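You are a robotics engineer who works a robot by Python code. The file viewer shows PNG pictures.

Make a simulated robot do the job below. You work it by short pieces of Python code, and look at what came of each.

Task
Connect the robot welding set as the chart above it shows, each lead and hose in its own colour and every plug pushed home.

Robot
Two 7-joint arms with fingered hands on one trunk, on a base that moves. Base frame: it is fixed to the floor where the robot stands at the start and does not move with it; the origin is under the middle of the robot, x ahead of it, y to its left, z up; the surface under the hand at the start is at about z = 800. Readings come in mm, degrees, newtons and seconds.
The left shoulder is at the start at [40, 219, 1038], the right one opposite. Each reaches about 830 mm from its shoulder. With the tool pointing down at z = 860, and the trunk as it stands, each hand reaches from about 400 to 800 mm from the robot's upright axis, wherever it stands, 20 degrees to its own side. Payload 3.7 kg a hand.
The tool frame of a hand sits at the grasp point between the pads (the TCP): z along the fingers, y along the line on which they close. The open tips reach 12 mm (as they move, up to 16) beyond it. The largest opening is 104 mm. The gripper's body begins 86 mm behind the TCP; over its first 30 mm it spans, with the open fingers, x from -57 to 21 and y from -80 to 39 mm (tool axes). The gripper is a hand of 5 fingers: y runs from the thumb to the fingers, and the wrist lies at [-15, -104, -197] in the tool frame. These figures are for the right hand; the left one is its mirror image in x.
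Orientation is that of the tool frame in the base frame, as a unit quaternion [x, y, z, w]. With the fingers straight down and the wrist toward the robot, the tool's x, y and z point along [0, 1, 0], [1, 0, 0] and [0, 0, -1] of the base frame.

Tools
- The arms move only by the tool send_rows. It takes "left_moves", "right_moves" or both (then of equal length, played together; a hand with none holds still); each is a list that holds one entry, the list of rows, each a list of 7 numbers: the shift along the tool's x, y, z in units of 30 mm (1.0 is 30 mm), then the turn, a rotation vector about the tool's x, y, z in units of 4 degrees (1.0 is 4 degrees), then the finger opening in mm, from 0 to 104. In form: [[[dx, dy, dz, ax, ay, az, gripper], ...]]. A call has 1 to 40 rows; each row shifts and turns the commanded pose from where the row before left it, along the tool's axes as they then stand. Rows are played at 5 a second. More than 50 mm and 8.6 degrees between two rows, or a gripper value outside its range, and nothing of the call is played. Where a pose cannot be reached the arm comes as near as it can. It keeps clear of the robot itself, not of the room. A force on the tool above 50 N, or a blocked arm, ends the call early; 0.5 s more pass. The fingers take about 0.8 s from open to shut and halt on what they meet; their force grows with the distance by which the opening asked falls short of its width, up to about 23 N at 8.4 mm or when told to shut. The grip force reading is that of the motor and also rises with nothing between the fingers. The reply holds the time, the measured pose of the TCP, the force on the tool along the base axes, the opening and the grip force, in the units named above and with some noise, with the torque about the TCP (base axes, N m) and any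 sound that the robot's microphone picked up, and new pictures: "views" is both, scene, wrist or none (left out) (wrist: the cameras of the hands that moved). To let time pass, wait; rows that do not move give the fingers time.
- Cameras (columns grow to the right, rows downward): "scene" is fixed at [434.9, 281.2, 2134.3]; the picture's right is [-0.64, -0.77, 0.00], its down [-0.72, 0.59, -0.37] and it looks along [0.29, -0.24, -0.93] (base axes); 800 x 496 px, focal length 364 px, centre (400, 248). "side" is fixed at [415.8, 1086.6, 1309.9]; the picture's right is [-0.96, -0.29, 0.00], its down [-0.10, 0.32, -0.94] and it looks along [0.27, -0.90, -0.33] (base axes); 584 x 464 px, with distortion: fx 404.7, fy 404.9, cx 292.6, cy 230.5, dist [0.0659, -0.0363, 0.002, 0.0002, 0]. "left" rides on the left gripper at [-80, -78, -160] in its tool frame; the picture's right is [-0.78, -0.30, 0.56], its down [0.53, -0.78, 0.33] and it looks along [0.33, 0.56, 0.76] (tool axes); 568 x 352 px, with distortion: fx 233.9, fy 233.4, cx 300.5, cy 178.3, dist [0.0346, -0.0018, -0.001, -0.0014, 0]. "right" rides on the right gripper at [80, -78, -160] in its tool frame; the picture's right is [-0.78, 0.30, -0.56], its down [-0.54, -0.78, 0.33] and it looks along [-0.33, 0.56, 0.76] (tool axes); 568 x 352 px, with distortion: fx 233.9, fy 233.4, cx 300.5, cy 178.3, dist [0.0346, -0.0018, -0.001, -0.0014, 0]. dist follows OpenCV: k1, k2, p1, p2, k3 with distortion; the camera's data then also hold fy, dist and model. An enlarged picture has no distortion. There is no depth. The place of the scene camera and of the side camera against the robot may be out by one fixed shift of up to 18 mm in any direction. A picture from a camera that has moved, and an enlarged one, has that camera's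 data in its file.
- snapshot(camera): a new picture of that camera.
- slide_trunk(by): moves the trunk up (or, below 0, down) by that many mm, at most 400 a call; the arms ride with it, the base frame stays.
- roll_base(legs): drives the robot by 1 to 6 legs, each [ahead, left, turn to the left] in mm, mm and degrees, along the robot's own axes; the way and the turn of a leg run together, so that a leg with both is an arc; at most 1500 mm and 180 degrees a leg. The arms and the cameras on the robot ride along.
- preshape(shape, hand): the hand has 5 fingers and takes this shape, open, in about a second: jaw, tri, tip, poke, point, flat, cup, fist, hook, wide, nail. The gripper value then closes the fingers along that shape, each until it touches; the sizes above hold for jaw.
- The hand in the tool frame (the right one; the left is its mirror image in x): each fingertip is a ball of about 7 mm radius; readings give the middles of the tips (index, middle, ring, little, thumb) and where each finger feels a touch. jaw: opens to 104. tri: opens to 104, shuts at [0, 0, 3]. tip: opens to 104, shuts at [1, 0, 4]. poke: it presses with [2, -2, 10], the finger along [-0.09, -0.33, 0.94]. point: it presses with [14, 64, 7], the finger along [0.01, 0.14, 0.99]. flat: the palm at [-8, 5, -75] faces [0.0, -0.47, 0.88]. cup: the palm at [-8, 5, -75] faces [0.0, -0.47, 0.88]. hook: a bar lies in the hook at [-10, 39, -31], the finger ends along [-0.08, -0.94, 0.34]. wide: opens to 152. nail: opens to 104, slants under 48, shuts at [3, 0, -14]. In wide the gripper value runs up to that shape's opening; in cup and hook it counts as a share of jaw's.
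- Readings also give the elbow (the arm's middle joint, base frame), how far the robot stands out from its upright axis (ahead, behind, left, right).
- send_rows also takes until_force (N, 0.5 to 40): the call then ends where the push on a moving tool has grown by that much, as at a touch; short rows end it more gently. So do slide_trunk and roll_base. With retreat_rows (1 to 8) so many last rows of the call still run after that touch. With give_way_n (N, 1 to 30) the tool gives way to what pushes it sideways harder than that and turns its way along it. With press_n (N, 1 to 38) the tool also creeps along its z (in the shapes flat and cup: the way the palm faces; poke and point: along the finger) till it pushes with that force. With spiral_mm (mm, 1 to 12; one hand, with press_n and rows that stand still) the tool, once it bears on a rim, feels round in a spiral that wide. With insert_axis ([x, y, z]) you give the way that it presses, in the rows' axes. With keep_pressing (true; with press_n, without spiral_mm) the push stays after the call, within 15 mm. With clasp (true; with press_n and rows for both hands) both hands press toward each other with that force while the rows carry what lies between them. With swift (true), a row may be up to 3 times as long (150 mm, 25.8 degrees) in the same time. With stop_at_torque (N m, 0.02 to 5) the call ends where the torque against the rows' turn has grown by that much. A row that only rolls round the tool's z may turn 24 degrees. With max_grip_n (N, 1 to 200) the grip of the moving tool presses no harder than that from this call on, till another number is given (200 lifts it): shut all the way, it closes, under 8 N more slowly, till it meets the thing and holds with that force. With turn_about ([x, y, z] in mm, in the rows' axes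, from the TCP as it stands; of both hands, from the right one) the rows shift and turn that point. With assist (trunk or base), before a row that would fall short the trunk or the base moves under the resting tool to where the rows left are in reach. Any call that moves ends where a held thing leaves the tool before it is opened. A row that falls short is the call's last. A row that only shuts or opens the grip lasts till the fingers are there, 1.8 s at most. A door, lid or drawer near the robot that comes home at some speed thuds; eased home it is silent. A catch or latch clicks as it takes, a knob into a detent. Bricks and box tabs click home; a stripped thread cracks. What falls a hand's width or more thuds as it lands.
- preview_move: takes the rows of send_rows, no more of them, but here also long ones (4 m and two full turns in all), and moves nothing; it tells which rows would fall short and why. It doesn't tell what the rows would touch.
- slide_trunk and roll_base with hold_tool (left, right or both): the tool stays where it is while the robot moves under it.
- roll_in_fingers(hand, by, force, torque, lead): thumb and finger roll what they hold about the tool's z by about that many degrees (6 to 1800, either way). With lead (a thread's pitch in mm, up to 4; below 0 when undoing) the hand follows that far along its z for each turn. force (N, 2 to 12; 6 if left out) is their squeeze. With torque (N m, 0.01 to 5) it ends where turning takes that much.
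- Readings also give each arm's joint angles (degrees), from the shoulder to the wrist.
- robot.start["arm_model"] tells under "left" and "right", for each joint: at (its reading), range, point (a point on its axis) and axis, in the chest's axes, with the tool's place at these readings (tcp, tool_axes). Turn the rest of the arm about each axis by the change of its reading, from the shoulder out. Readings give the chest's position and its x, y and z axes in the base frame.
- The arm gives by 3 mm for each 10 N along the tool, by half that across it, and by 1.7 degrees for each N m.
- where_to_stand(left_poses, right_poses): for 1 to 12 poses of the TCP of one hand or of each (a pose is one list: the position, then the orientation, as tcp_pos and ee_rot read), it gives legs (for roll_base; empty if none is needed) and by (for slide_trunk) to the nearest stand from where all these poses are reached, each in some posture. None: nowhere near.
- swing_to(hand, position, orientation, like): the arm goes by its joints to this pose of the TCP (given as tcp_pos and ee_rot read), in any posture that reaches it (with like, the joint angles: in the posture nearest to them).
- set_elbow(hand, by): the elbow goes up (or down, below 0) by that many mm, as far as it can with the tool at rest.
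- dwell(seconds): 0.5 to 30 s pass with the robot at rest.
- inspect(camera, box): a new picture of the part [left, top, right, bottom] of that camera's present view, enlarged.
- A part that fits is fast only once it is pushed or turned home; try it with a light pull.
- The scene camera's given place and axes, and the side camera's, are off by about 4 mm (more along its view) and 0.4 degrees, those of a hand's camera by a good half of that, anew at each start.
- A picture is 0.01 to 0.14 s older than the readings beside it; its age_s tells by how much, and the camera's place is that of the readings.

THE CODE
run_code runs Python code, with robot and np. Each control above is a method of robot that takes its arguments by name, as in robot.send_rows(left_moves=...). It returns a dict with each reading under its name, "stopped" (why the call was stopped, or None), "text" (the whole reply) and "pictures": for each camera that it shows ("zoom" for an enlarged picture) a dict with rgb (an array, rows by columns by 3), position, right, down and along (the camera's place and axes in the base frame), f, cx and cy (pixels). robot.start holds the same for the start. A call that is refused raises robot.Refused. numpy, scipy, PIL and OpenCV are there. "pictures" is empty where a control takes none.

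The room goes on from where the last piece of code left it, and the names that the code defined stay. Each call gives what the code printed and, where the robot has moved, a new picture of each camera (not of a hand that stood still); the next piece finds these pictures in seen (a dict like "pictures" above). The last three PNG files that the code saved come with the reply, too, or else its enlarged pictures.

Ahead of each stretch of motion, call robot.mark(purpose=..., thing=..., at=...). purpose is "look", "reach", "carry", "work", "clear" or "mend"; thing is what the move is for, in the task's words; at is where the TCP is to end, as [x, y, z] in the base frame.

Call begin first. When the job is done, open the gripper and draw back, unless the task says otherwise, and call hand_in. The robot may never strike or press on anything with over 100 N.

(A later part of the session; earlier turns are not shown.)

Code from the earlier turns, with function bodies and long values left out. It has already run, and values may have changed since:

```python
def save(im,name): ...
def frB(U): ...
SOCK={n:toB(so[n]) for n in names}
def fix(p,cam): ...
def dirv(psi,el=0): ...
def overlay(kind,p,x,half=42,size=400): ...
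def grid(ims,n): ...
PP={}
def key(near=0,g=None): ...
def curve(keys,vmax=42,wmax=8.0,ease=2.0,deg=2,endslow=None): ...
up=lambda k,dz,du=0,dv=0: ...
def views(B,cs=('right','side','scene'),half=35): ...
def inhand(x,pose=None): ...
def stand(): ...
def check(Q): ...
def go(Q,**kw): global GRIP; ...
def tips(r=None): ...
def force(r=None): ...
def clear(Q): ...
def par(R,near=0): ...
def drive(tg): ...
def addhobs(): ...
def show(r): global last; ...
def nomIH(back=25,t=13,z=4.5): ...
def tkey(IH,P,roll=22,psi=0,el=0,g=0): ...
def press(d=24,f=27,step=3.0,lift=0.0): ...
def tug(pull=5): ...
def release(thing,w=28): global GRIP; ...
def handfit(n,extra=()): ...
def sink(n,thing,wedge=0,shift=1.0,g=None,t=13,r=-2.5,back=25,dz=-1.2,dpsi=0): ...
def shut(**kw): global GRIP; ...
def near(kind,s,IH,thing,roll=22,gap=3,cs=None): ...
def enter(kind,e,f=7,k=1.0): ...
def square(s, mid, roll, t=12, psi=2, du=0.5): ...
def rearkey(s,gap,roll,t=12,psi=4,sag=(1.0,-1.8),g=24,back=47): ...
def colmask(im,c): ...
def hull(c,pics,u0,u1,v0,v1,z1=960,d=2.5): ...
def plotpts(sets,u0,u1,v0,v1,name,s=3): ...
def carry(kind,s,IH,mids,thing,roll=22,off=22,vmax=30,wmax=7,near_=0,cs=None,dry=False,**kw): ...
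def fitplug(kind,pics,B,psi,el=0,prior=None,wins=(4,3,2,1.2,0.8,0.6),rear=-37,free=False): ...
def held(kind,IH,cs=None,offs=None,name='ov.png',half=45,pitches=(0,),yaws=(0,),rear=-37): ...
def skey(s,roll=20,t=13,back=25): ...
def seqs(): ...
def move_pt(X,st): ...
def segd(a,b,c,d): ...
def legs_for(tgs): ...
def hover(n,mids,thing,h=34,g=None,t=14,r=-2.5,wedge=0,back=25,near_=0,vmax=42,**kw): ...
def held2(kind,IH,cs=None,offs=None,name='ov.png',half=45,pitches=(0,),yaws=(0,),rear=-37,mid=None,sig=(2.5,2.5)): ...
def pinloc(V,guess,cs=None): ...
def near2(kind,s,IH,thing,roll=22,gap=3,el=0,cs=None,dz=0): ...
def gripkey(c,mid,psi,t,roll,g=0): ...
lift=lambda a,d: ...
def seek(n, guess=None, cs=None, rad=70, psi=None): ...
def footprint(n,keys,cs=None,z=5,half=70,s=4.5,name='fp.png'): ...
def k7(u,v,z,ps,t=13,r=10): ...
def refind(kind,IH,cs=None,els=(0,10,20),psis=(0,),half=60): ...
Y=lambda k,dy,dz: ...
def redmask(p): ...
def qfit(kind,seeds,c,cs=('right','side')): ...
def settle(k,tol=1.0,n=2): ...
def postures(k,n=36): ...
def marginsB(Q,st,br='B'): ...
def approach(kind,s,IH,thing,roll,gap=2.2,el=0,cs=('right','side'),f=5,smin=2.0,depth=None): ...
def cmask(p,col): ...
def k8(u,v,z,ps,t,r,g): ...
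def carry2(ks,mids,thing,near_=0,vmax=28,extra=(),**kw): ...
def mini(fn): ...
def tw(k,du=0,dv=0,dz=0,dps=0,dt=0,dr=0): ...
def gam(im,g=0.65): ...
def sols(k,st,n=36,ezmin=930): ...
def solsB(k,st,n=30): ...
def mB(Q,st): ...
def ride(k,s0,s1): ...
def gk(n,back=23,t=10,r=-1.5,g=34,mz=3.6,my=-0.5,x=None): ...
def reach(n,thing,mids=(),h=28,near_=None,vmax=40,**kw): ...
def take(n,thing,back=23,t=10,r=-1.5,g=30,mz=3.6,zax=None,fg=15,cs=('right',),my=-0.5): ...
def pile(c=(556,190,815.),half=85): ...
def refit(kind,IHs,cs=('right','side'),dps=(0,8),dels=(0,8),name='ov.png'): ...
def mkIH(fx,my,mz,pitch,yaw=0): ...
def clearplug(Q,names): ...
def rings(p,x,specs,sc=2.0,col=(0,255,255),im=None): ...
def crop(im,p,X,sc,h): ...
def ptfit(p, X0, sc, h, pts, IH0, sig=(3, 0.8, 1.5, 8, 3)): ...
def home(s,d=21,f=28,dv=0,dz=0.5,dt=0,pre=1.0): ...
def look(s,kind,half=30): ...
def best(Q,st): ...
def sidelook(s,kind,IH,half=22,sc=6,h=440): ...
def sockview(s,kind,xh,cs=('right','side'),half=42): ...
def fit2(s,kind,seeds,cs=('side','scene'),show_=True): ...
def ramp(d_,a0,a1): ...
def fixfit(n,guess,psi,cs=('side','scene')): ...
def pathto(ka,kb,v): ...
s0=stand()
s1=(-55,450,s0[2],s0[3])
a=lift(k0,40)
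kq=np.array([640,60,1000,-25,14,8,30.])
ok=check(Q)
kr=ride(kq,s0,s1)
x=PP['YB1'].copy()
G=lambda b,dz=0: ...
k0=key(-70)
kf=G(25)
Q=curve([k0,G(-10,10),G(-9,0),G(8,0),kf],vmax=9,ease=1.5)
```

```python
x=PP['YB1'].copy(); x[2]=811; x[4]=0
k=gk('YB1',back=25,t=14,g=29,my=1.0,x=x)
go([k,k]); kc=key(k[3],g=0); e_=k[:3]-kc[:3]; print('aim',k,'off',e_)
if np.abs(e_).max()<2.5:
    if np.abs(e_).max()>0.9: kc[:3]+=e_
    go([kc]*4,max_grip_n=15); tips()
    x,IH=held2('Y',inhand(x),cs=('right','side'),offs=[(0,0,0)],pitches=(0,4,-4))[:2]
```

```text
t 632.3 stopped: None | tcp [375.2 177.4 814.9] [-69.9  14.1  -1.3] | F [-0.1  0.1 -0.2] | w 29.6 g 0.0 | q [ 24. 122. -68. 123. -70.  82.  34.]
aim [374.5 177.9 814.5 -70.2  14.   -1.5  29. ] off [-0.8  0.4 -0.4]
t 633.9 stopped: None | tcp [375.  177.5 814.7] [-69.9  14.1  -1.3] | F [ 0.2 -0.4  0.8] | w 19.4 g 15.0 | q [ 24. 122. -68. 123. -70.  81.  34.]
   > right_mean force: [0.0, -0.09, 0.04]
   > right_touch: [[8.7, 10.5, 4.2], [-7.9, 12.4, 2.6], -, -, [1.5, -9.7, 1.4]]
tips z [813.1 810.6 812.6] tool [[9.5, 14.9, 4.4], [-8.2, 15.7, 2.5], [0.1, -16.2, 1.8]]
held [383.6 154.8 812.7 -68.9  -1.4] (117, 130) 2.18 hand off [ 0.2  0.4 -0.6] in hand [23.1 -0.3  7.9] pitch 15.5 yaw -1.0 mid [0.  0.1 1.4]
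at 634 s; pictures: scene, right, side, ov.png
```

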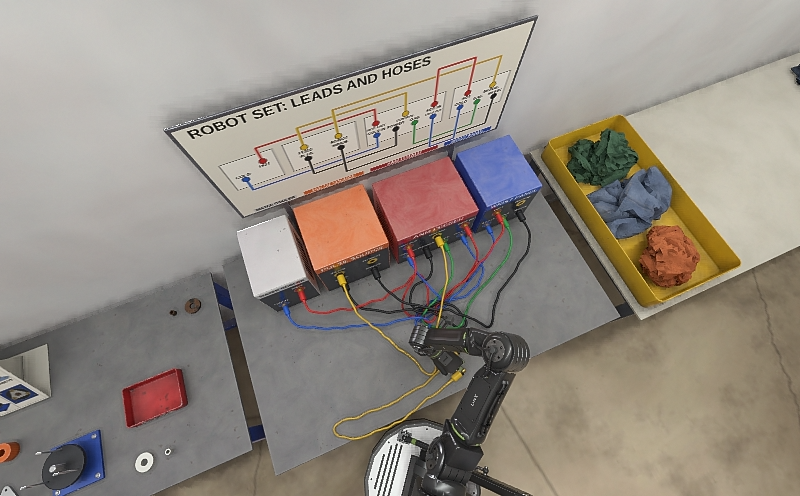

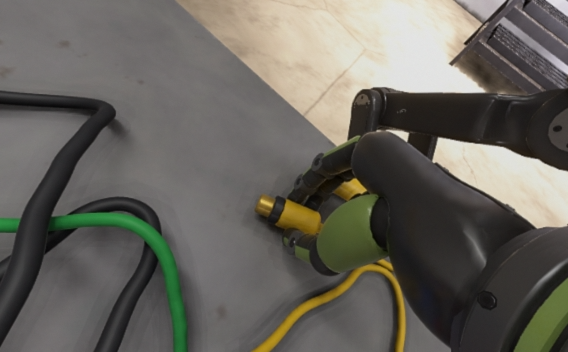

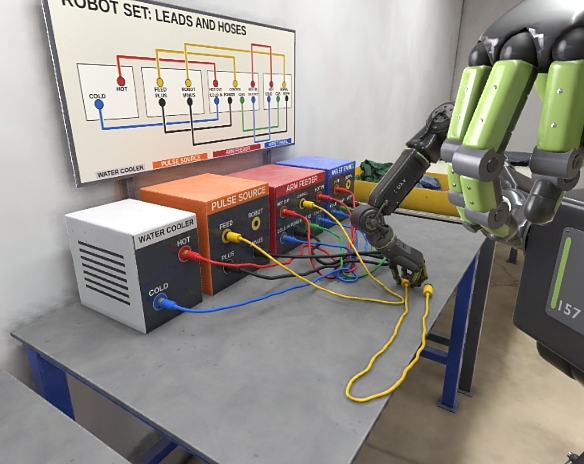

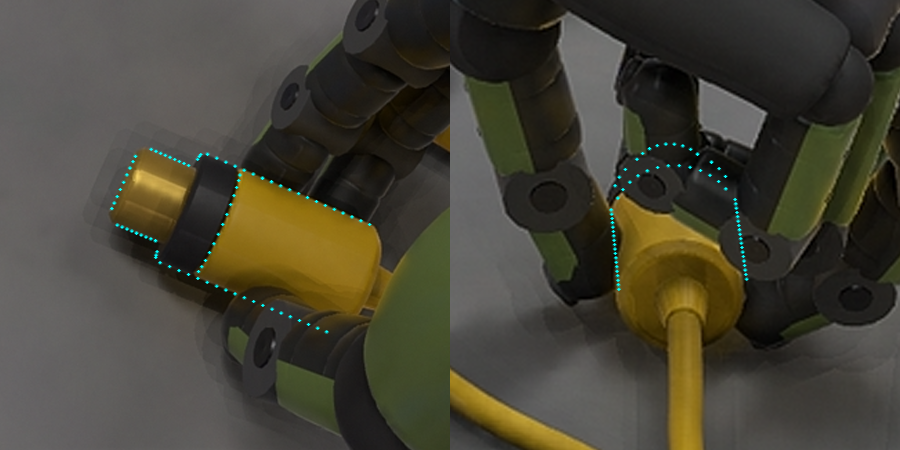

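```python
IH=mkIH(24.5,0.2,3.0,14.5,-0.5); print(IH)
S=SOCK['ROBOT']; ks=tkey(IH,S-[25,0,0],roll=18); k0=key(-70,g=0)
mids=[up(k0,45,4),np.array([450,230,945,-55,14,2,0.]),np.array([600,305,975,-15,14,12,0.]),up(ks,8,-45)]
Q=curve([k0]+mids+[ks],vmax=28,wmax=7); print(clear(Q),clear([up(ks,0,32)]),mB(Q[::2],stand()),clearplug(list(Q)+[up(ks,0,25)],['HOTOUT','FEED','MINUS']))
r=carry2(ks,mids,'yellow plug to ROBOT',near_=-70)
x,IH2=refit('Y',[IH],dps=(0,8,-8),dels=(0,8,-8))
```

```text
(array([24.5, -0. ,  9.3]), array([ 1. , -0. ,  0.3]))
(39.2, 18, 7) (7.2, 0, 7) [21, 21, 18, 15, 16, 18, 20, 24, 29, 31] {'HOTOUT': 72.6, 'FEED': 88.4, 'MINUS': 105.9}
19 rows; clear (39.2, 18, 7) margin 21 [21, 21, 24, 27, 25, 25, 27, 29, 34, 38] | every row is in reach
path clearance (39.2, 18, 7) aim [714.  316.6 947.4  -0.5  14.3  18.    0. ]
t 638.9 stopped: None | tcp [713.7 315.1 947.2] [-0.5 14.5 18.3] | F [ 1.3  0.7 -1. ] | w 19.3 g 15.4 | q [-16. 114.   0.  74. -85.  84. -44.]
   > right_touch: [[7.7, 11.1, 4.0], [-8.1, 12.2, 4.2], -, -, [0.3, -11.3, 2.6]]
tips z [940.7 938.  950.6] tool [[7.7, 15.3, 3.8], [-8.2, 15.7, 2.5], [0.0, -14.6, 1.3]]
fit [739.7 315.5 944.4   0.2   2.1] 2.31 in hand [24.5  0.3  9.2] pitch 12.7 yaw -1.3 mid [0.  0.8 3.7]
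at 639 s; pictures: scene, right, side, ov.png
```

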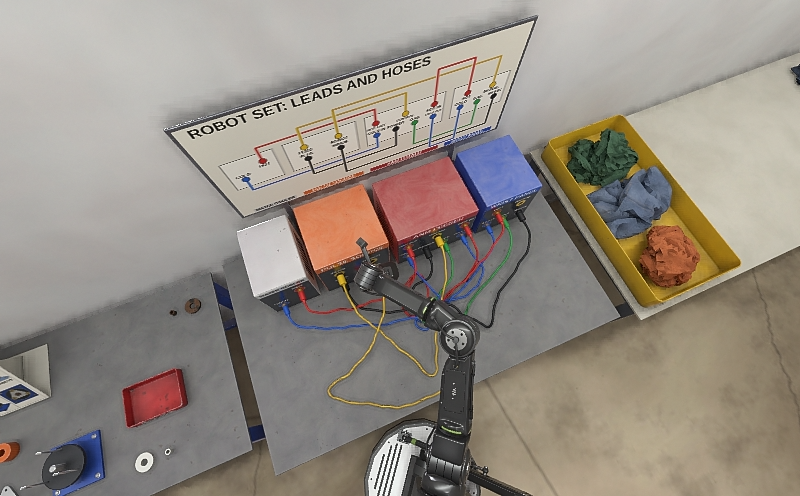

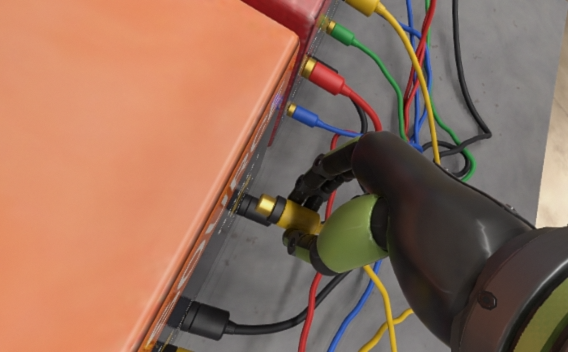

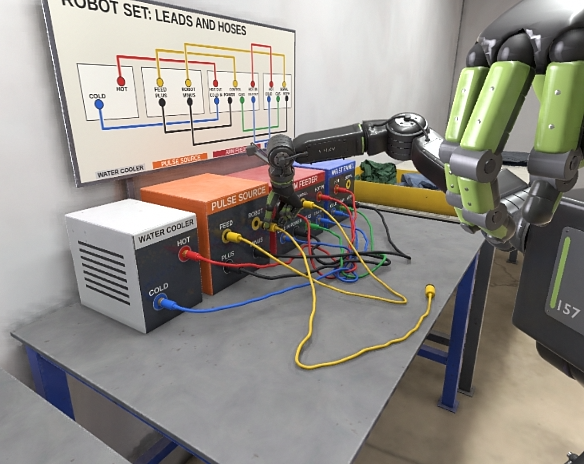

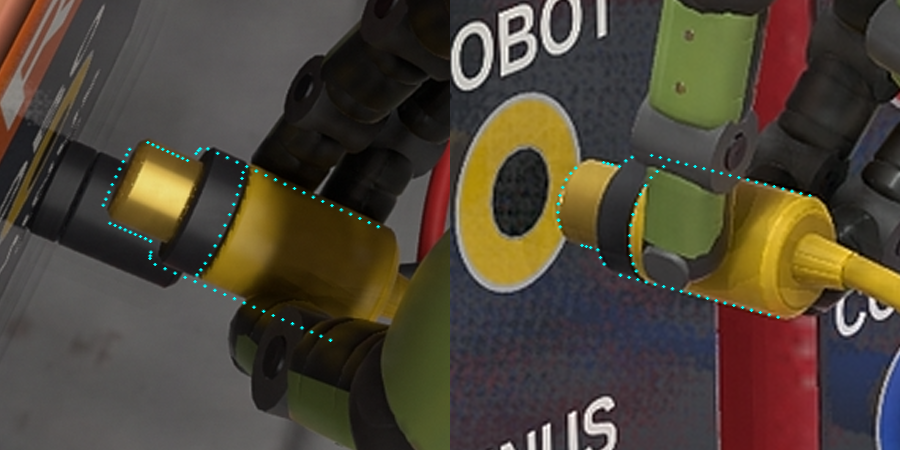

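```python
IH=IH2
x,IH,e=approach('Y','ROBOT',IH,'yellow plug into ROBOT',roll=18,gap=2.5,smin=1.5)
```

```text
aim [724.6 317.  948.3  -1.4  12.3  18.    0. ] home clearance (13.2, 0, 7)
t 639.8 stopped: None | tcp [723.3 317.9 948.5] [-1.2 12.  18. ] | F [-0.3  0.   0.3] | w 19.3 g 15.0 | q [-25. 116.   5.  66. -81.  84. -49.]
   > right_touch: [[8.2, 10.9, 4.4], [-8.0, 11.5, 3.2], -, -, [0.0, -10.9, 1.8]]
near [749.4 318.4 944.4  -0.1  -1.3] 1.87 tip [-3.6  1.  -0.4]
t 641.6 stopped: stopped in row 6 (right hand): the force on the tool changed by as much as was asked; the commanded pose now lies on the row's line, as far along as the tool got | tcp [731.9 315.8 949.3] [-1.3 12.  17.9] | F [-2.4 -0.6 -1.8] | w 19.5 g 14.6 | q [-28. 117.   7.  63. -80.  84. -51.]
   > right_touch: [[8.2, 10.5, 3.4], [-9.6, 11.0, 2.8], -, -, [0.2, -11.1, 1.9]]
tips z [942.6 939.5 951.7] tool [[7.7, 15.3, 3.8], [-8.4, 16.4, 3.3], [-0.8, -16.3, 2.6]]
in [756.9 315.3 944.1  -1.1  -2.3] 1.9 tip [ 3.9 -2.2 -0.9]
at 642 s; pictures: scene, right, side, ov.png
```

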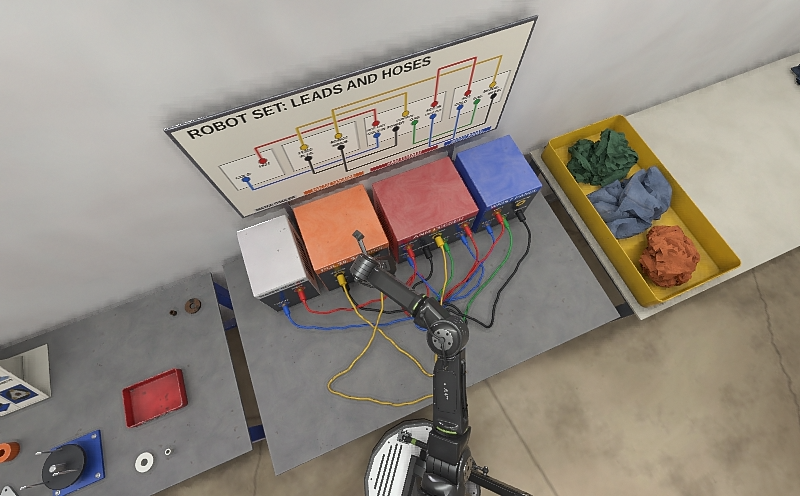

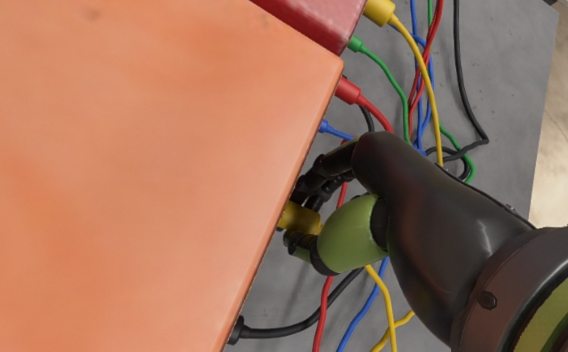

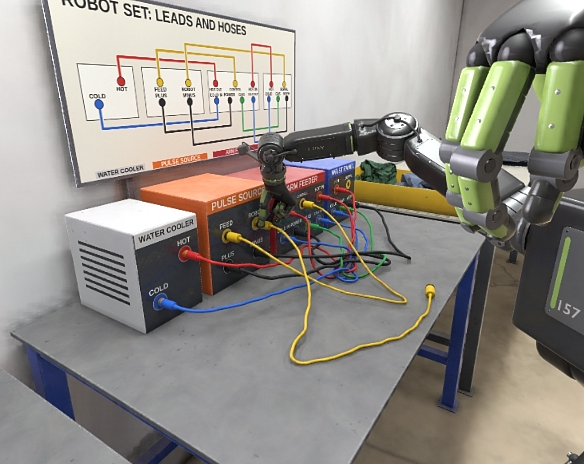

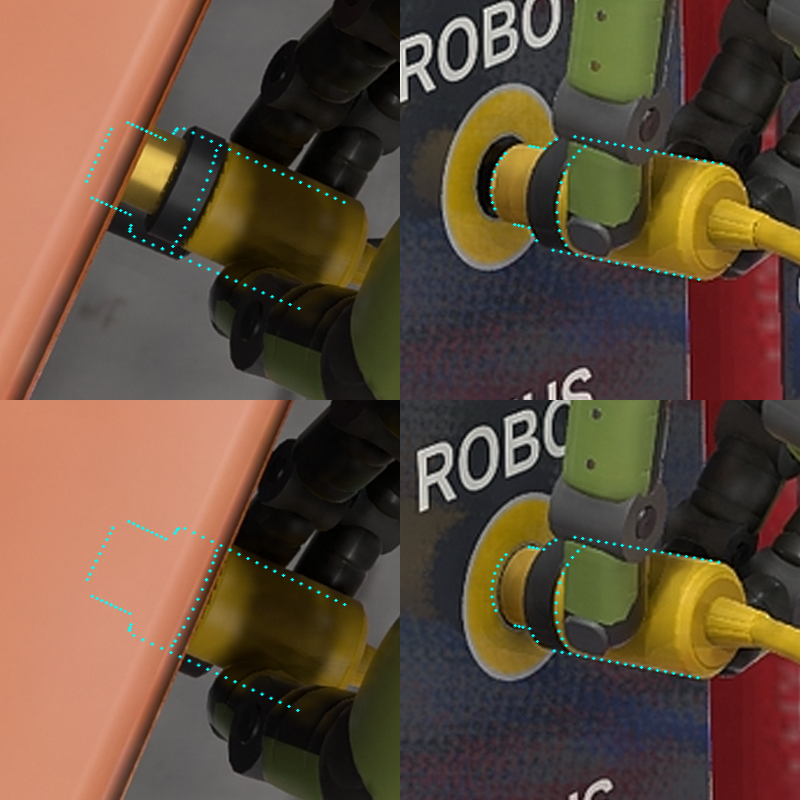

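```python
r=home('ROBOT',d=21,dz=0.8,dv=0.5,dt=1); print('heard' in r['text'])
```

```text
t 642.2 stopped: None | tcp [732.3 315.9 949.4] [-1.3 11.9 17.9] | F [-4.1 -2.  -1.4] | w 17.9 g 23.4 | q [-28. 117.   7.  63. -80.  84. -51.]
   > right_touch: [[7.0, 11.1, 3.7], [-8.7, 10.5, 3.3], -, -, [-0.3, -11.6, 2.1]]
t 644.1 stopped: None | tcp [747.2 315.7 949.2] [-1.8 12.6 17.8] | F [-17.8  -1.1  -3. ] | w 17.2 g 23.1 | q [-35. 119.  10.  56. -77.  82. -54.]
   > right_touch: [[7.7, 11.9, 4.2], [-8.5, 11.5, 3.9], -, -, [-6.4, -9.7, 0.5]]
   > heard: snap
tips z [942.6 939.4 950.5] tool [[7.7, 15.3, 3.8], [-8.4, 16.4, 3.3], [-6.5, -14.8, 2.0]]
True
at 644 s; pictures: scene, right, side
```

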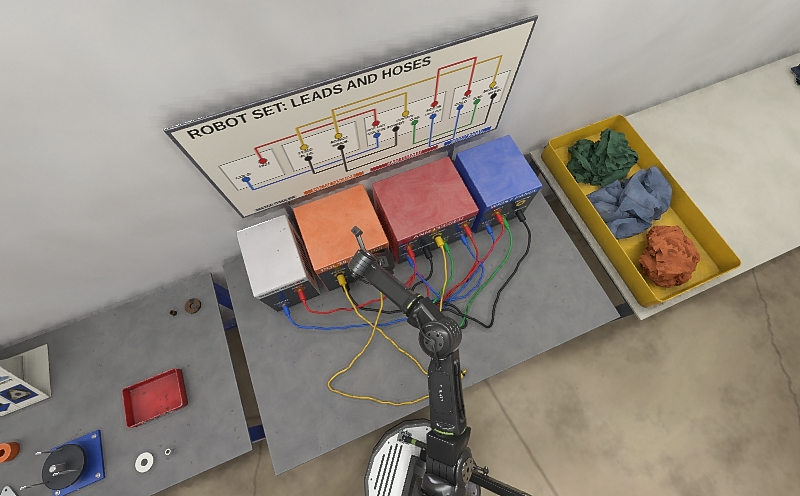

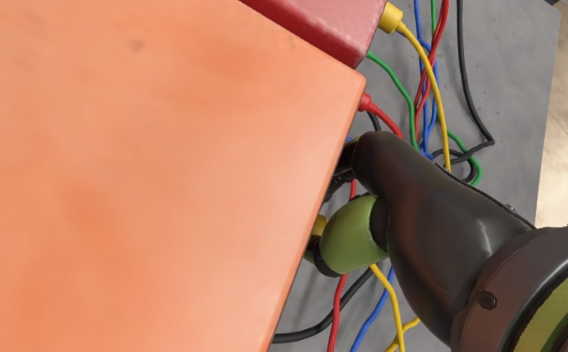

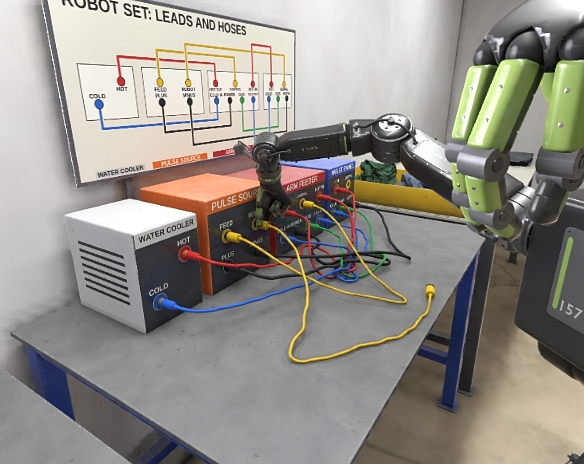

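```python
robot.mark(purpose='work',thing='yellow plug in ROBOT, light pull',at=frB(up(key(0,g=0),0,-4)[:3]).tolist())
r=tug(5); print(force())
p=fix(robot.snapshot(camera='side')['pictures']['side'],'side') if False else None
ims=fixfit('YB2',(312,165),-80,cs=('side',))
x=PP['YB2']; V=views(x[:3]-10*dirv(x[3]),cs=('side','scene'),half=55)
save(grid([overlay('Y',V[c],x,half=60,size=450) for c in V],2),'ov.png')
```

```text
t 645.1 stopped: None | tcp [744.5 317.  948.6] [-1.4 13.4 17.9] | F [ 4.9 -0.7 -1.4] | w 17.4 g 23.3 | q [-30. 118.   7.  61. -79.  82. -51.]
   > right_touch: [[8.5, 11.2, 3.5], [-7.4, 11.8, 3.1], -, -, [-4.0, -10.4, 0.4]]
[ 4.9 -0.7 -1.4]
YB2 (array([312.9, 172.7, 810.7, -74.7,  -3. ]), (61, 67), 3.0)
at 645 s; pictures: scene, left, side, ov.png
```

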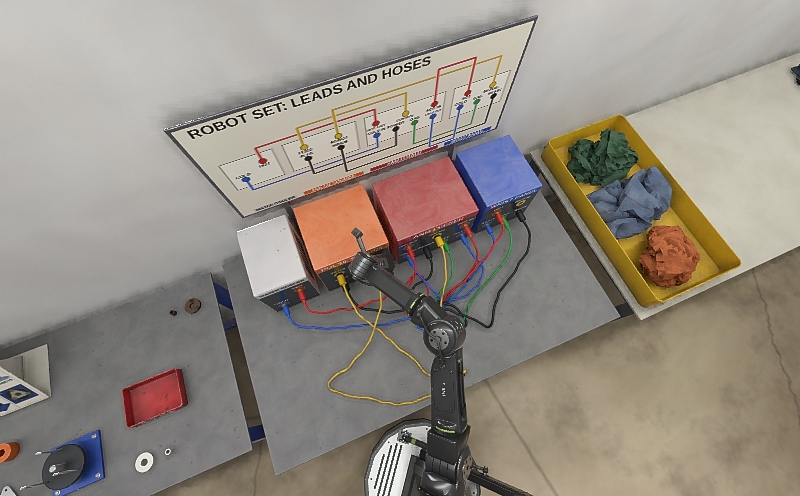

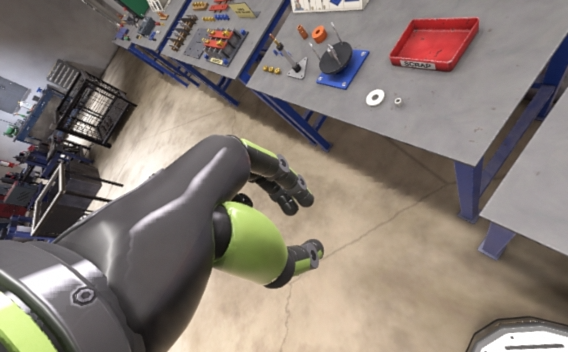

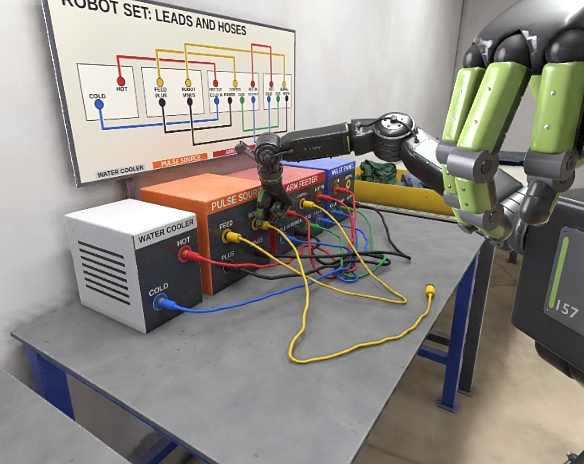

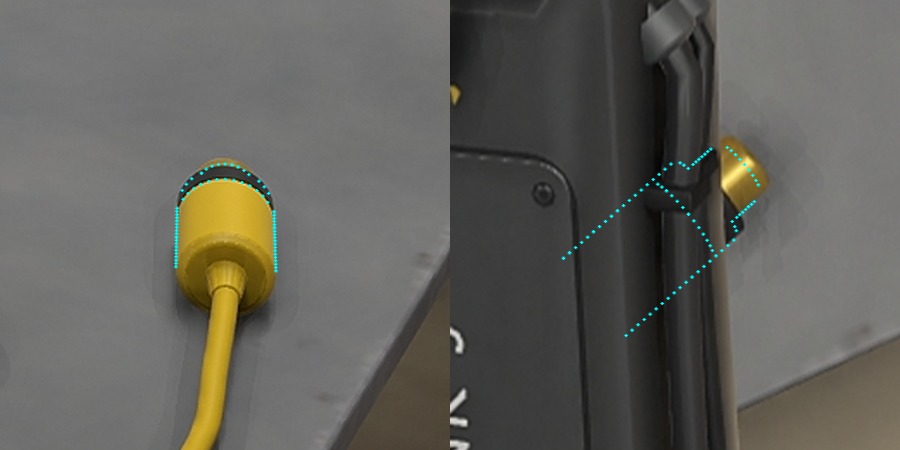

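```python
PP['YB2']=np.array([313.3,170,811,-74.7,0])
release('yellow plug in ROBOT',36)
k0=key(0); a=lift(k0,42); a[0]-=10
kk=gk('YB2',back=26,t=14,g=29,my=2)
b=np.array([600,290,1000,-20,14,10,32.]); c=np.array([400,210,930,-65,14,0,29.])
Q=curve([k0,a,b,c,up(kk,58),up(kk,28)],vmax=40)
print(check(np.vstack([Q,[kk]])), mB(list(Q[::2])+[kk],stand()), clearplug(Q,['FEED','HOTOUT']))
```

```text
t 647.0 stopped: None | tcp [742.6 316.6 949.2] [-1.4 13.3 17.9] | F [-0.4  0.2  0.6] | w 36.3 g 0.1 | q [-30. 118.   8.  61. -79.  82. -51.]
   > right_mean force: [1.03, -0.37, -0.33]
18 rows; clear (15.0, 0, 7) margin 7 [41, 35, 30, 26, 25, 25, 17, 8, 7] | every row is in reach
True [29, 25, 19, 16, 15, 14, 15, 8, 7, 8] {'FEED': 95.3, 'HOTOUT': 74.1}
at 647 s; pictures: scene, right, side
```

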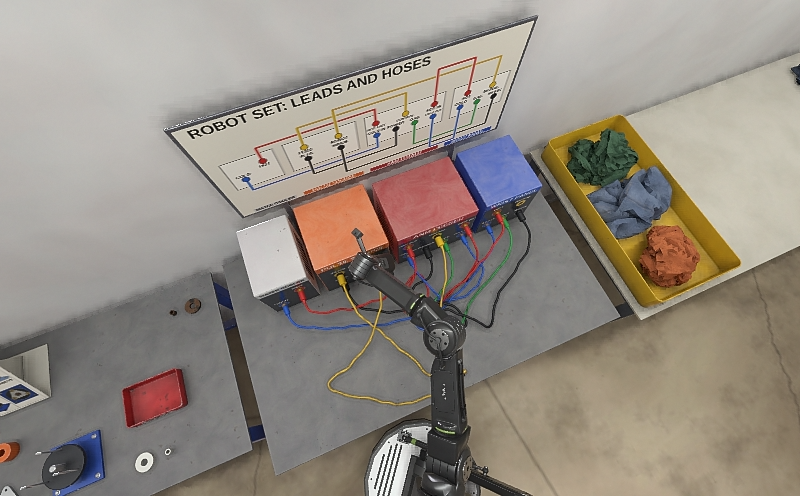

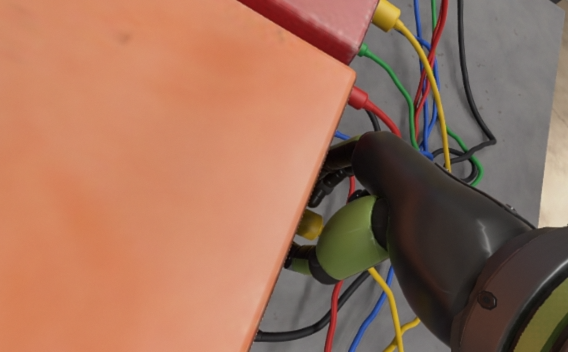

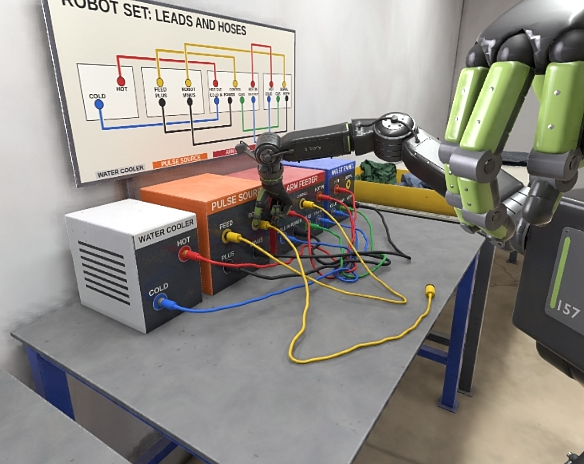

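```python
k=reach('YB2','second plug of the second yellow lead',mids=[a,b,c],near_=0,back=26,t=14,g=29,my=2,r=-4)
```

```text
18 rows; clear (15.0, 0, 7) margin 9 [41, 35, 30, 26, 25, 25, 18, 10, 9] | every row is in reach
t 651.4 stopped: None | tcp [308.  198.9 844.3] [-74.6  13.9  -4.1] | F [ 1.  -0.1 -0.1] | w 30.2 g 0.1 | q [ 19. 130. -65. 135. -63.  77.  40.]
YB2 was [313.3 170.  811.  -74.7   0. ] now [312.1 168.3 810.4 -74.3   0. ] (82, 82) 2.67
at 651 s; pictures: scene, right, side, ov.png
```

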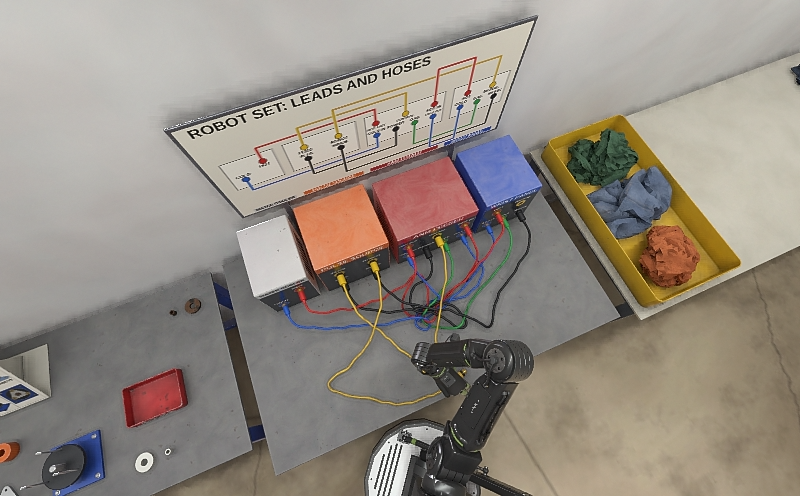

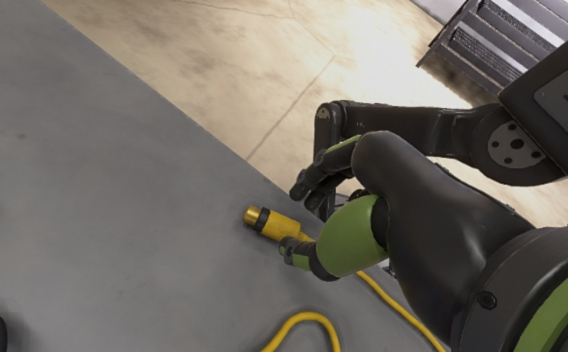

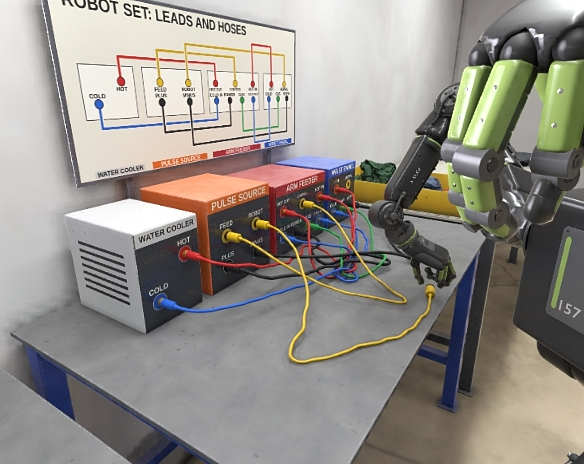

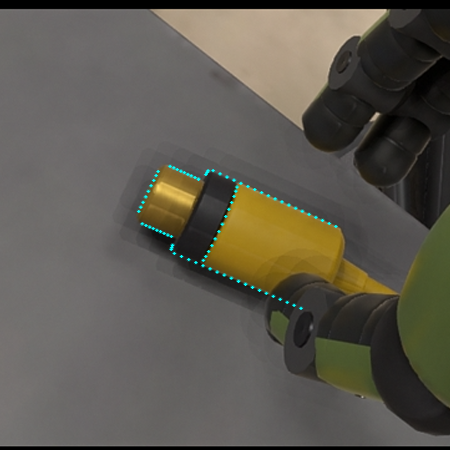

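```python
x,IH=take('YB2','second plug of the second yellow lead',back=25.5,t=14,r=-4,g=29,my=1.4,zax=811,mz=3.6,cs=('right','side'))
```

```text
t 652.6 stopped: None | tcp [304.6 192.4 815. ] [-74.7  13.9  -4. ] | F [-0.3  0.7  1.8] | w 30.2 g 0.1 | q [ 17. 125. -68. 134. -67.  72.  42.]
   > right_touch: [-, -, -, -, [-5.2, -23.7, 11.6]]
aim [306.6 194.2 814.4 -74.3  14.   -4.   29. ] off [ 2.   1.8 -0.6]
t 653.9 stopped: None | tcp [306.6 194.3 813.9] [-74.6  14.   -4.1] | F [-0.1  0.4  0.2] | w 18.1 g 10.6 | q [ 16. 125. -67. 133. -67.  73.  42.]
   > right_mean force: [-0.29, -0.06, 2.32]
   > right_touch: [[9.5, 9.9, 3.3], [-9.4, 8.4, 3.8], -, -, [-0.1, -12.2, 2.8]]
tips z [813.7 809.  811. ] tool [[9.4, 15.0, 3.7], [-8.3, 14.2, 4.0], [1.1, -17.6, 2.0]]
held [313.8 169.4 808.8 -77.6  -0.1] (125, 132) 2.29 hand off [-0.8 -0.4  0.6] in hand [24.  -0.6 11.2] pitch 14.3 yaw 3.0 mid [ 0.  -1.9  5. ]
at 654 s; pictures: scene, right, side, ov.png
```

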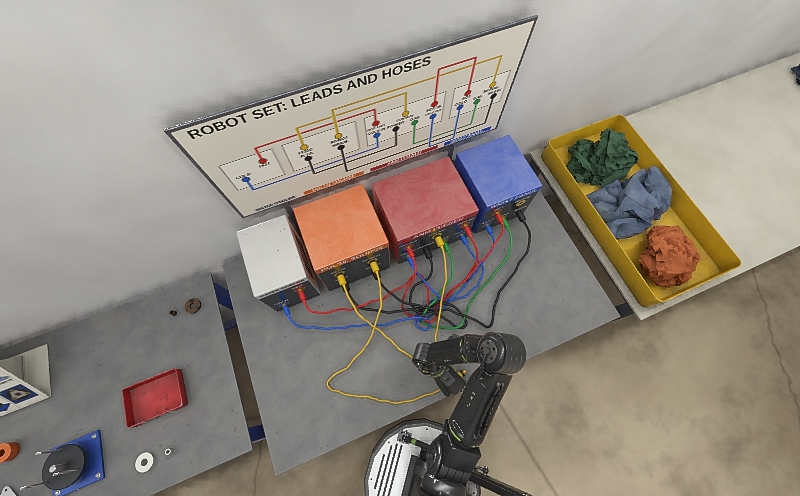

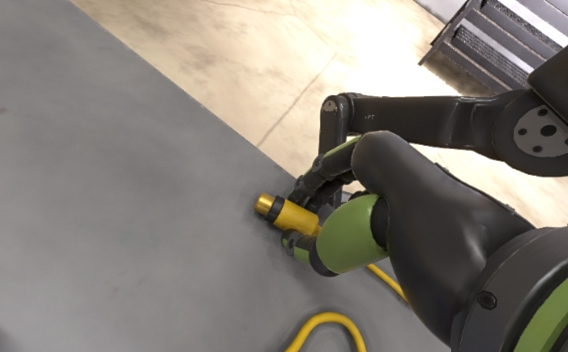

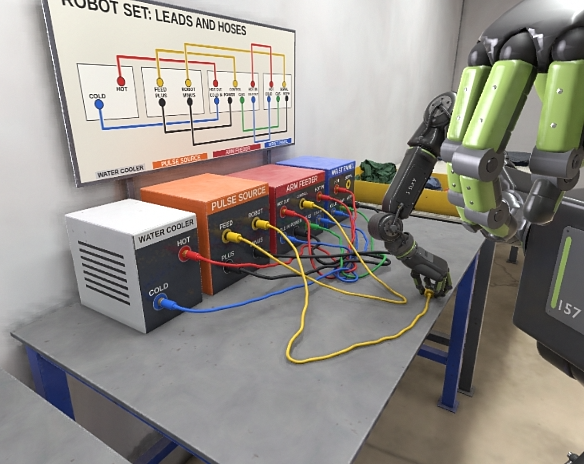

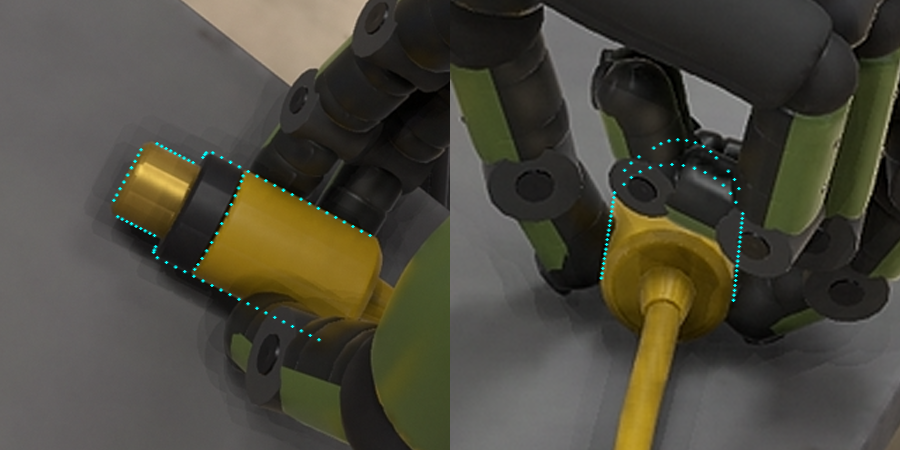

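```python
IH=mkIH(24.5,-1.0,4.0,14.3,2.0)
S=SOCK['SIGNAL']; ks=tkey(IH,S-[25,0,0],roll=18); print(S,ks)
s1=stand(); k0=key(-75,g=0)
for s2 in [(70,330,38,s1[3]),(70,300,40,s1[3]),(70,260,40,s1[3]),(60,230,40,s1[3]),(50,230,45,s1[3]),(70,200,50.6,s1[3]),(60,150,50.6,s1[3])]:
    kb=np.array([590,-215,985,-18,14,12,0.]); ka=ride(kb,s2,s1)
    print(s2,mB([kb,ks,up(ks,0,32)],s2),np.round(ka),mB([ka],s1))
```

```text
[ 763.9 -268.   944.5] [ 712.7 -270.1  947.9    2.1   15.    18.     0. ]
(70, 330, 38, np.float64(1074.7)) [8, 37, 11] [574.  29. 985.  -5.  14.  12.   0.] [8]
(70, 300, 40, np.float64(1074.7)) [4, 31, 35] [554.  37. 985.  -7.  14.  12.   0.] [4]
(70, 260, 40, np.float64(1074.7)) [5, 28, 36] [547.  77. 985.  -7.  14.  12.   0.] [5]
(60, 230, 40, np.float64(1074.7)) [5, 29, 37] [551. 108. 985.  -7.  14.  12.   0.] [5]
(50, 230, 45, np.float64(1074.7)) [1, 24, 31] [529.  58. 985. -12.  14.  12.   0.] [1]
(70, 200, 50.6, np.float64(1074.7)) [-1, 13, 19] [468.  33. 985. -18.  14.  12.   0.] [-1]
(60, 150, 50.6, np.float64(1074.7)) [-1, 13, 19] [478.  83. 985. -18.  14.  12.   0.] [-1]
at 654 s; pictures: none, as the robot has not moved
```

```python
res=[]
for s2 in [(70,300,40,s1[3]),(70,290,35,s1[3]),(70,260,40,s1[3]),(70,250,32,s1[3]),(70,200,30,s1[3])]:
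  for u,v in [(560,-120),(580,-180),(600,-220),(620,-240)]:
    for ps,ro in [(-45,0),(-35,5),(-20,0),(-10,5),(-25,12)]:
        kb=np.array([u,v,985,ps,14,ro,0.]); ka=ride(kb,s2,s1)
        Q2=curve([kb,up(ks,12,-50),ks],vmax=60,wmax=8)
        Q1=curve([k0,up(k0,50,8),np.array([420,150,950,-60,14,0,0.]),ka],vmax=80,wmax=12)
        m=[min(mB(Q1[2:],s1)),min(mB(Q2,s2)),mB([up(ks,0,32)],s2)[0]]; res.append((min(m),s2[:3],kb[:6],np.round(ka[:4]),m))
res.sort(key=lambda a:-a[0])
for r_ in res[:14]: print(r_)
```

```text
(13, (70, 290, 35), array([ 620., -240.,  985.,  -25.,   14.,   12.]), array([620.,  85., 985.,  -9.]), [13, 19, 39])
(13, (70, 250, 32), array([ 580., -180.,  985.,  -45.,   14.,    0.]), array([568., 203., 985., -26.]), [13, 18, 40])
(13, (70, 250, 32), array([ 600., -220.,  985.,  -45.,   14.,    0.]), array([600., 172., 985., -26.]), [13, 18, 40])
(13, (70, 250, 32), array([ 620., -240.,  985.,  -45.,   14.,    0.]), array([626., 159., 985., -26.]), [13, 21, 40])
(13, (70, 250, 32), array([ 620., -240.,  985.,  -20.,   14.,    0.]), array([626., 159., 985.,  -1.]), [13, 24, 40])
(13, (70, 200, 30), array([ 560., -120.,  985.,  -35.,   14.,    5.]), array([519., 321., 985., -14.]), [13, 16, 38])
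(13, (70, 200, 30), array([ 580., -180.,  985.,  -45.,   14.,    0.]), array([559., 272., 985., -24.]), [13, 16, 38])
(13, (70, 200, 30), array([ 580., -180.,  985.,  -35.,   14.,    5.]), array([559., 272., 985., -14.]), [13, 19, 38])
(13, (70, 200, 30), array([ 580., -180.,  985.,  -20.,   14.,    0.]), array([559., 272., 985.,   1.]), [13, 19, 38])
(13, (70, 200, 30), array([ 600., -220.,  985.,  -45.,   14.,    0.]), array([592., 241., 985., -24.]), [13, 16, 38])
(13, (70, 200, 30), array([ 600., -220.,  985.,  -35.,   14.,    5.]), array([592., 241., 985., -14.]), [13, 20, 38])
(13, (70, 200, 30), array([ 600., -220.,  985.,  -20.,   14.,    0.]), array([592., 241., 985.,   1.]), [13, 22, 38])
(13, (70, 200, 30), array([ 620., -240.,  985.,  -45.,   14.,    0.]), array([618., 230., 985., -24.]), [13, 18, 38])
(13, (70, 200, 30), array([ 620., -240.,  985.,  -35.,   14.,    5.]), array([618., 230., 985., -14.]), [13, 22, 38])
at 654 s; pictures: none, as the robot has not moved
```

```python
s2=(70,240,32,s1[3]); kb=np.array([590,-200,985,-35,14,4,0.]); ka=ride(kb,s2,s1); print(ka)
Q1=curve([k0,up(k0,50,8),np.array([420,195,950,-58,14,0,0.]),ka],vmax=28,wmax=7)
ok=check(Q1); print(mB(Q1[::2],s1))
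mid=[ride(ka,s1,tuple(np.array(s1)+f_*(np.array(s2)-np.array(s1)))) for f_ in np.linspace(0,1,7)]; print(np.round(mid)[:,:4],clear(mid))
if ok:
    robot.mark(purpose='carry',thing='yellow plug to SIGNAL',at=frB(ks[:3]).tolist())
    r=go(Q1); tips()
    if not r['stopped'] and 15<r['right_gripper_width']<22: drive(s2); tips()
```

```text
[581.2 196.7 985.  -16.4  14.    4.    0. ]
16 rows; clear (156.0, 15, 0) margin 10 [10, 11, 15, 21, 26, 28, 29, 32] | every row is in reach
[10, 11, 15, 15, 13, 15, 16, 19]
[[ 581.  197.  985.  -16.]
 [ 587.  128.  985.  -19.]
 [ 591.   61.  985.  -23.]
 [ 593.   -6.  985.  -26.]
 [ 594.  -72.  985.  -29.]
 [ 593. -137.  985.  -32.]
 [ 590. -200.  985.  -35.]] (148.7, 5, 8)
t 658.0 stopped: None | tcp [580.7 196.8 985.4] [-16.3  14.    4.2] | F [ 0.4  0.2 -0.5] | w 17.4 g 10.3 | q [ 18. 129. -38. 101. -83.  93. -28.]
   > right_touch: [[9.3, 9.8, 3.8], [-7.4, 8.9, 3.0], -, -, [0.7, -11.9, 2.9]]
tips z [982.9 979.6 984. ] tool [[7.6, 14.8, 3.3], [-7.6, 14.5, 3.0], [0.5, -17.3, 2.9]]
t 660.5 stopped: None | tcp [ 592.  -199.3  984.5] [-34.9  13.8   3.9] | F [-0.5 -1.   0.1] | w 17.4 g 10.3 | q [ 18. 129. -38. 101. -83.  93. -28.]
   > right_touch: [[8.6, 9.9, 4.7], [-8.1, 9.5, 3.1], -, -, [-0.4, -12.3, 3.0]]
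stand [  73.9  239.7   32.1 1075.1]
tips z [982.1 978.8 983. ] tool [[7.6, 14.8, 3.3], [-7.6, 14.5, 3.0], [0.5, -17.3, 2.9]]
at 661 s; pictures: scene, right, left, side
```

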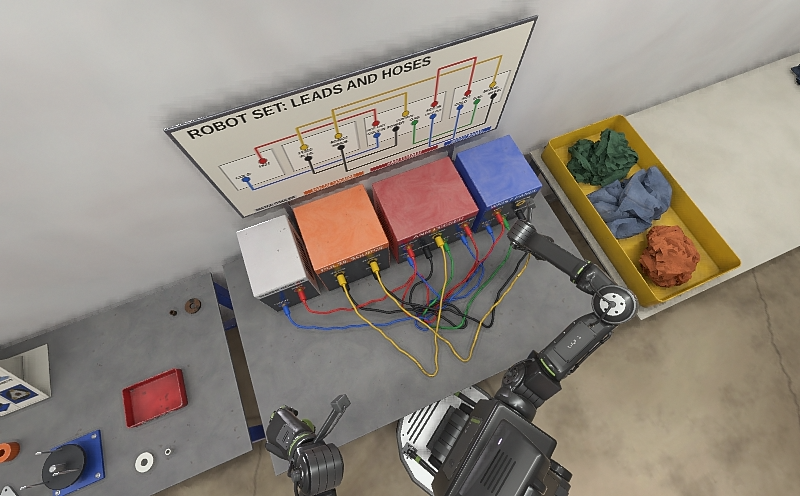

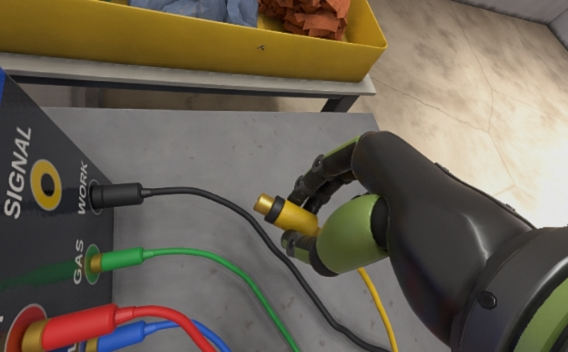

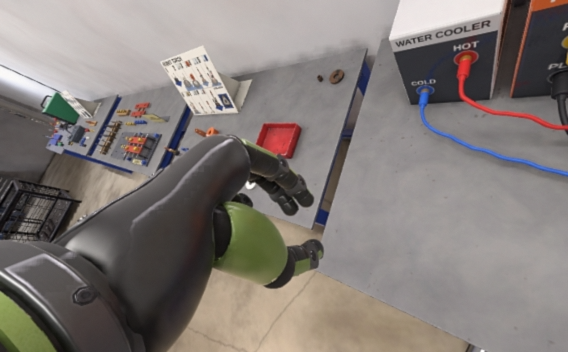

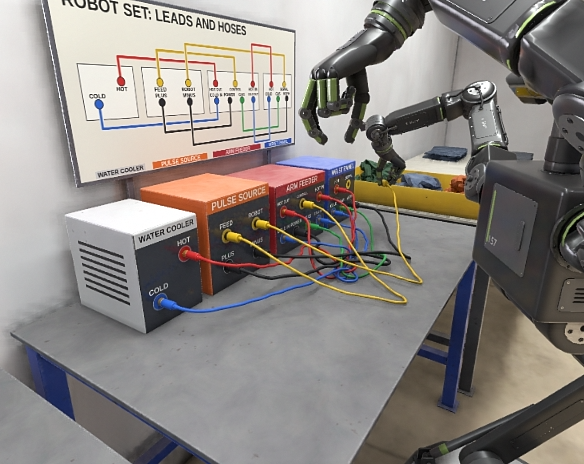

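```python
x,IH2=refit('Y',[IH],cs=('right','side'),dps=(0,8,-8),dels=(0,8,-8),name='ov0.png')
if np.linalg.norm(IH2[0]-IH[0])<5: IH=IH2
ks=tkey(IH,S-[25,0,0],roll=18); k0=key(-35,g=0)
mids=[np.array([635,-262,975,-12,14,12,0.]),up(ks,5,-35)]
Q=curve([k0]+mids+[ks],vmax=24,wmax=7); print(clearplug(list(Q)+[up(ks,0,25)],['W_HOT','WORK','W_GAS']),clear([up(ks,0,32)]))
r=carry2(ks,mids,'yellow plug to SIGNAL',near_=-35,vmax=24)
x,IH2=refit('Y',[IH],dps=(0,8,-8),dels=(0,8,-8))
```

```text
fit [ 612.1 -215.9  981.1  -37.     1.4] 2.48 in hand [24.4  2.3  9.3] pitch 12.3 yaw 2.0 mid [0.  1.5 4. ]
{'W_HOT': 72.6, 'WORK': 100.7, 'W_GAS': 122.6} (5.0, 0, 7)
10 rows; clear (37.0, 9, 7) margin 33 [34, 36, 35, 33, 37] | every row is in reach
path clearance (37.0, 9, 7) aim [ 713.  -267.8  948.7    2.1   13.    18.     0. ]
t 663.0 stopped: None | tcp [ 713.9 -269.2  949.5] [ 2.2 12.9 17.9] | F [-0.   1.1  0.1] | w 17.3 g 10.5 | q [ 26. 110. -38.  66. -88.  75. -86.]
   > right_touch: [[8.9, 9.9, 3.6], [-9.4, 9.7, 3.5], -, -, [0.3, -12.0, 3.0]]
tips z [943.7 939.7 952.2] tool [[8.6, 15.0, 3.2], [-9.1, 13.4, 4.0], [0.5, -17.3, 2.9]]
fit [ 740.  -268.5  946.5    0.4    1.8] 2.49 in hand [24.9  1.2  8.5] pitch 10.6 yaw 1.2 mid [0.  0.7 3.8]
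at 663 s; pictures: scene, right, side, ov0.png, ov.png
```

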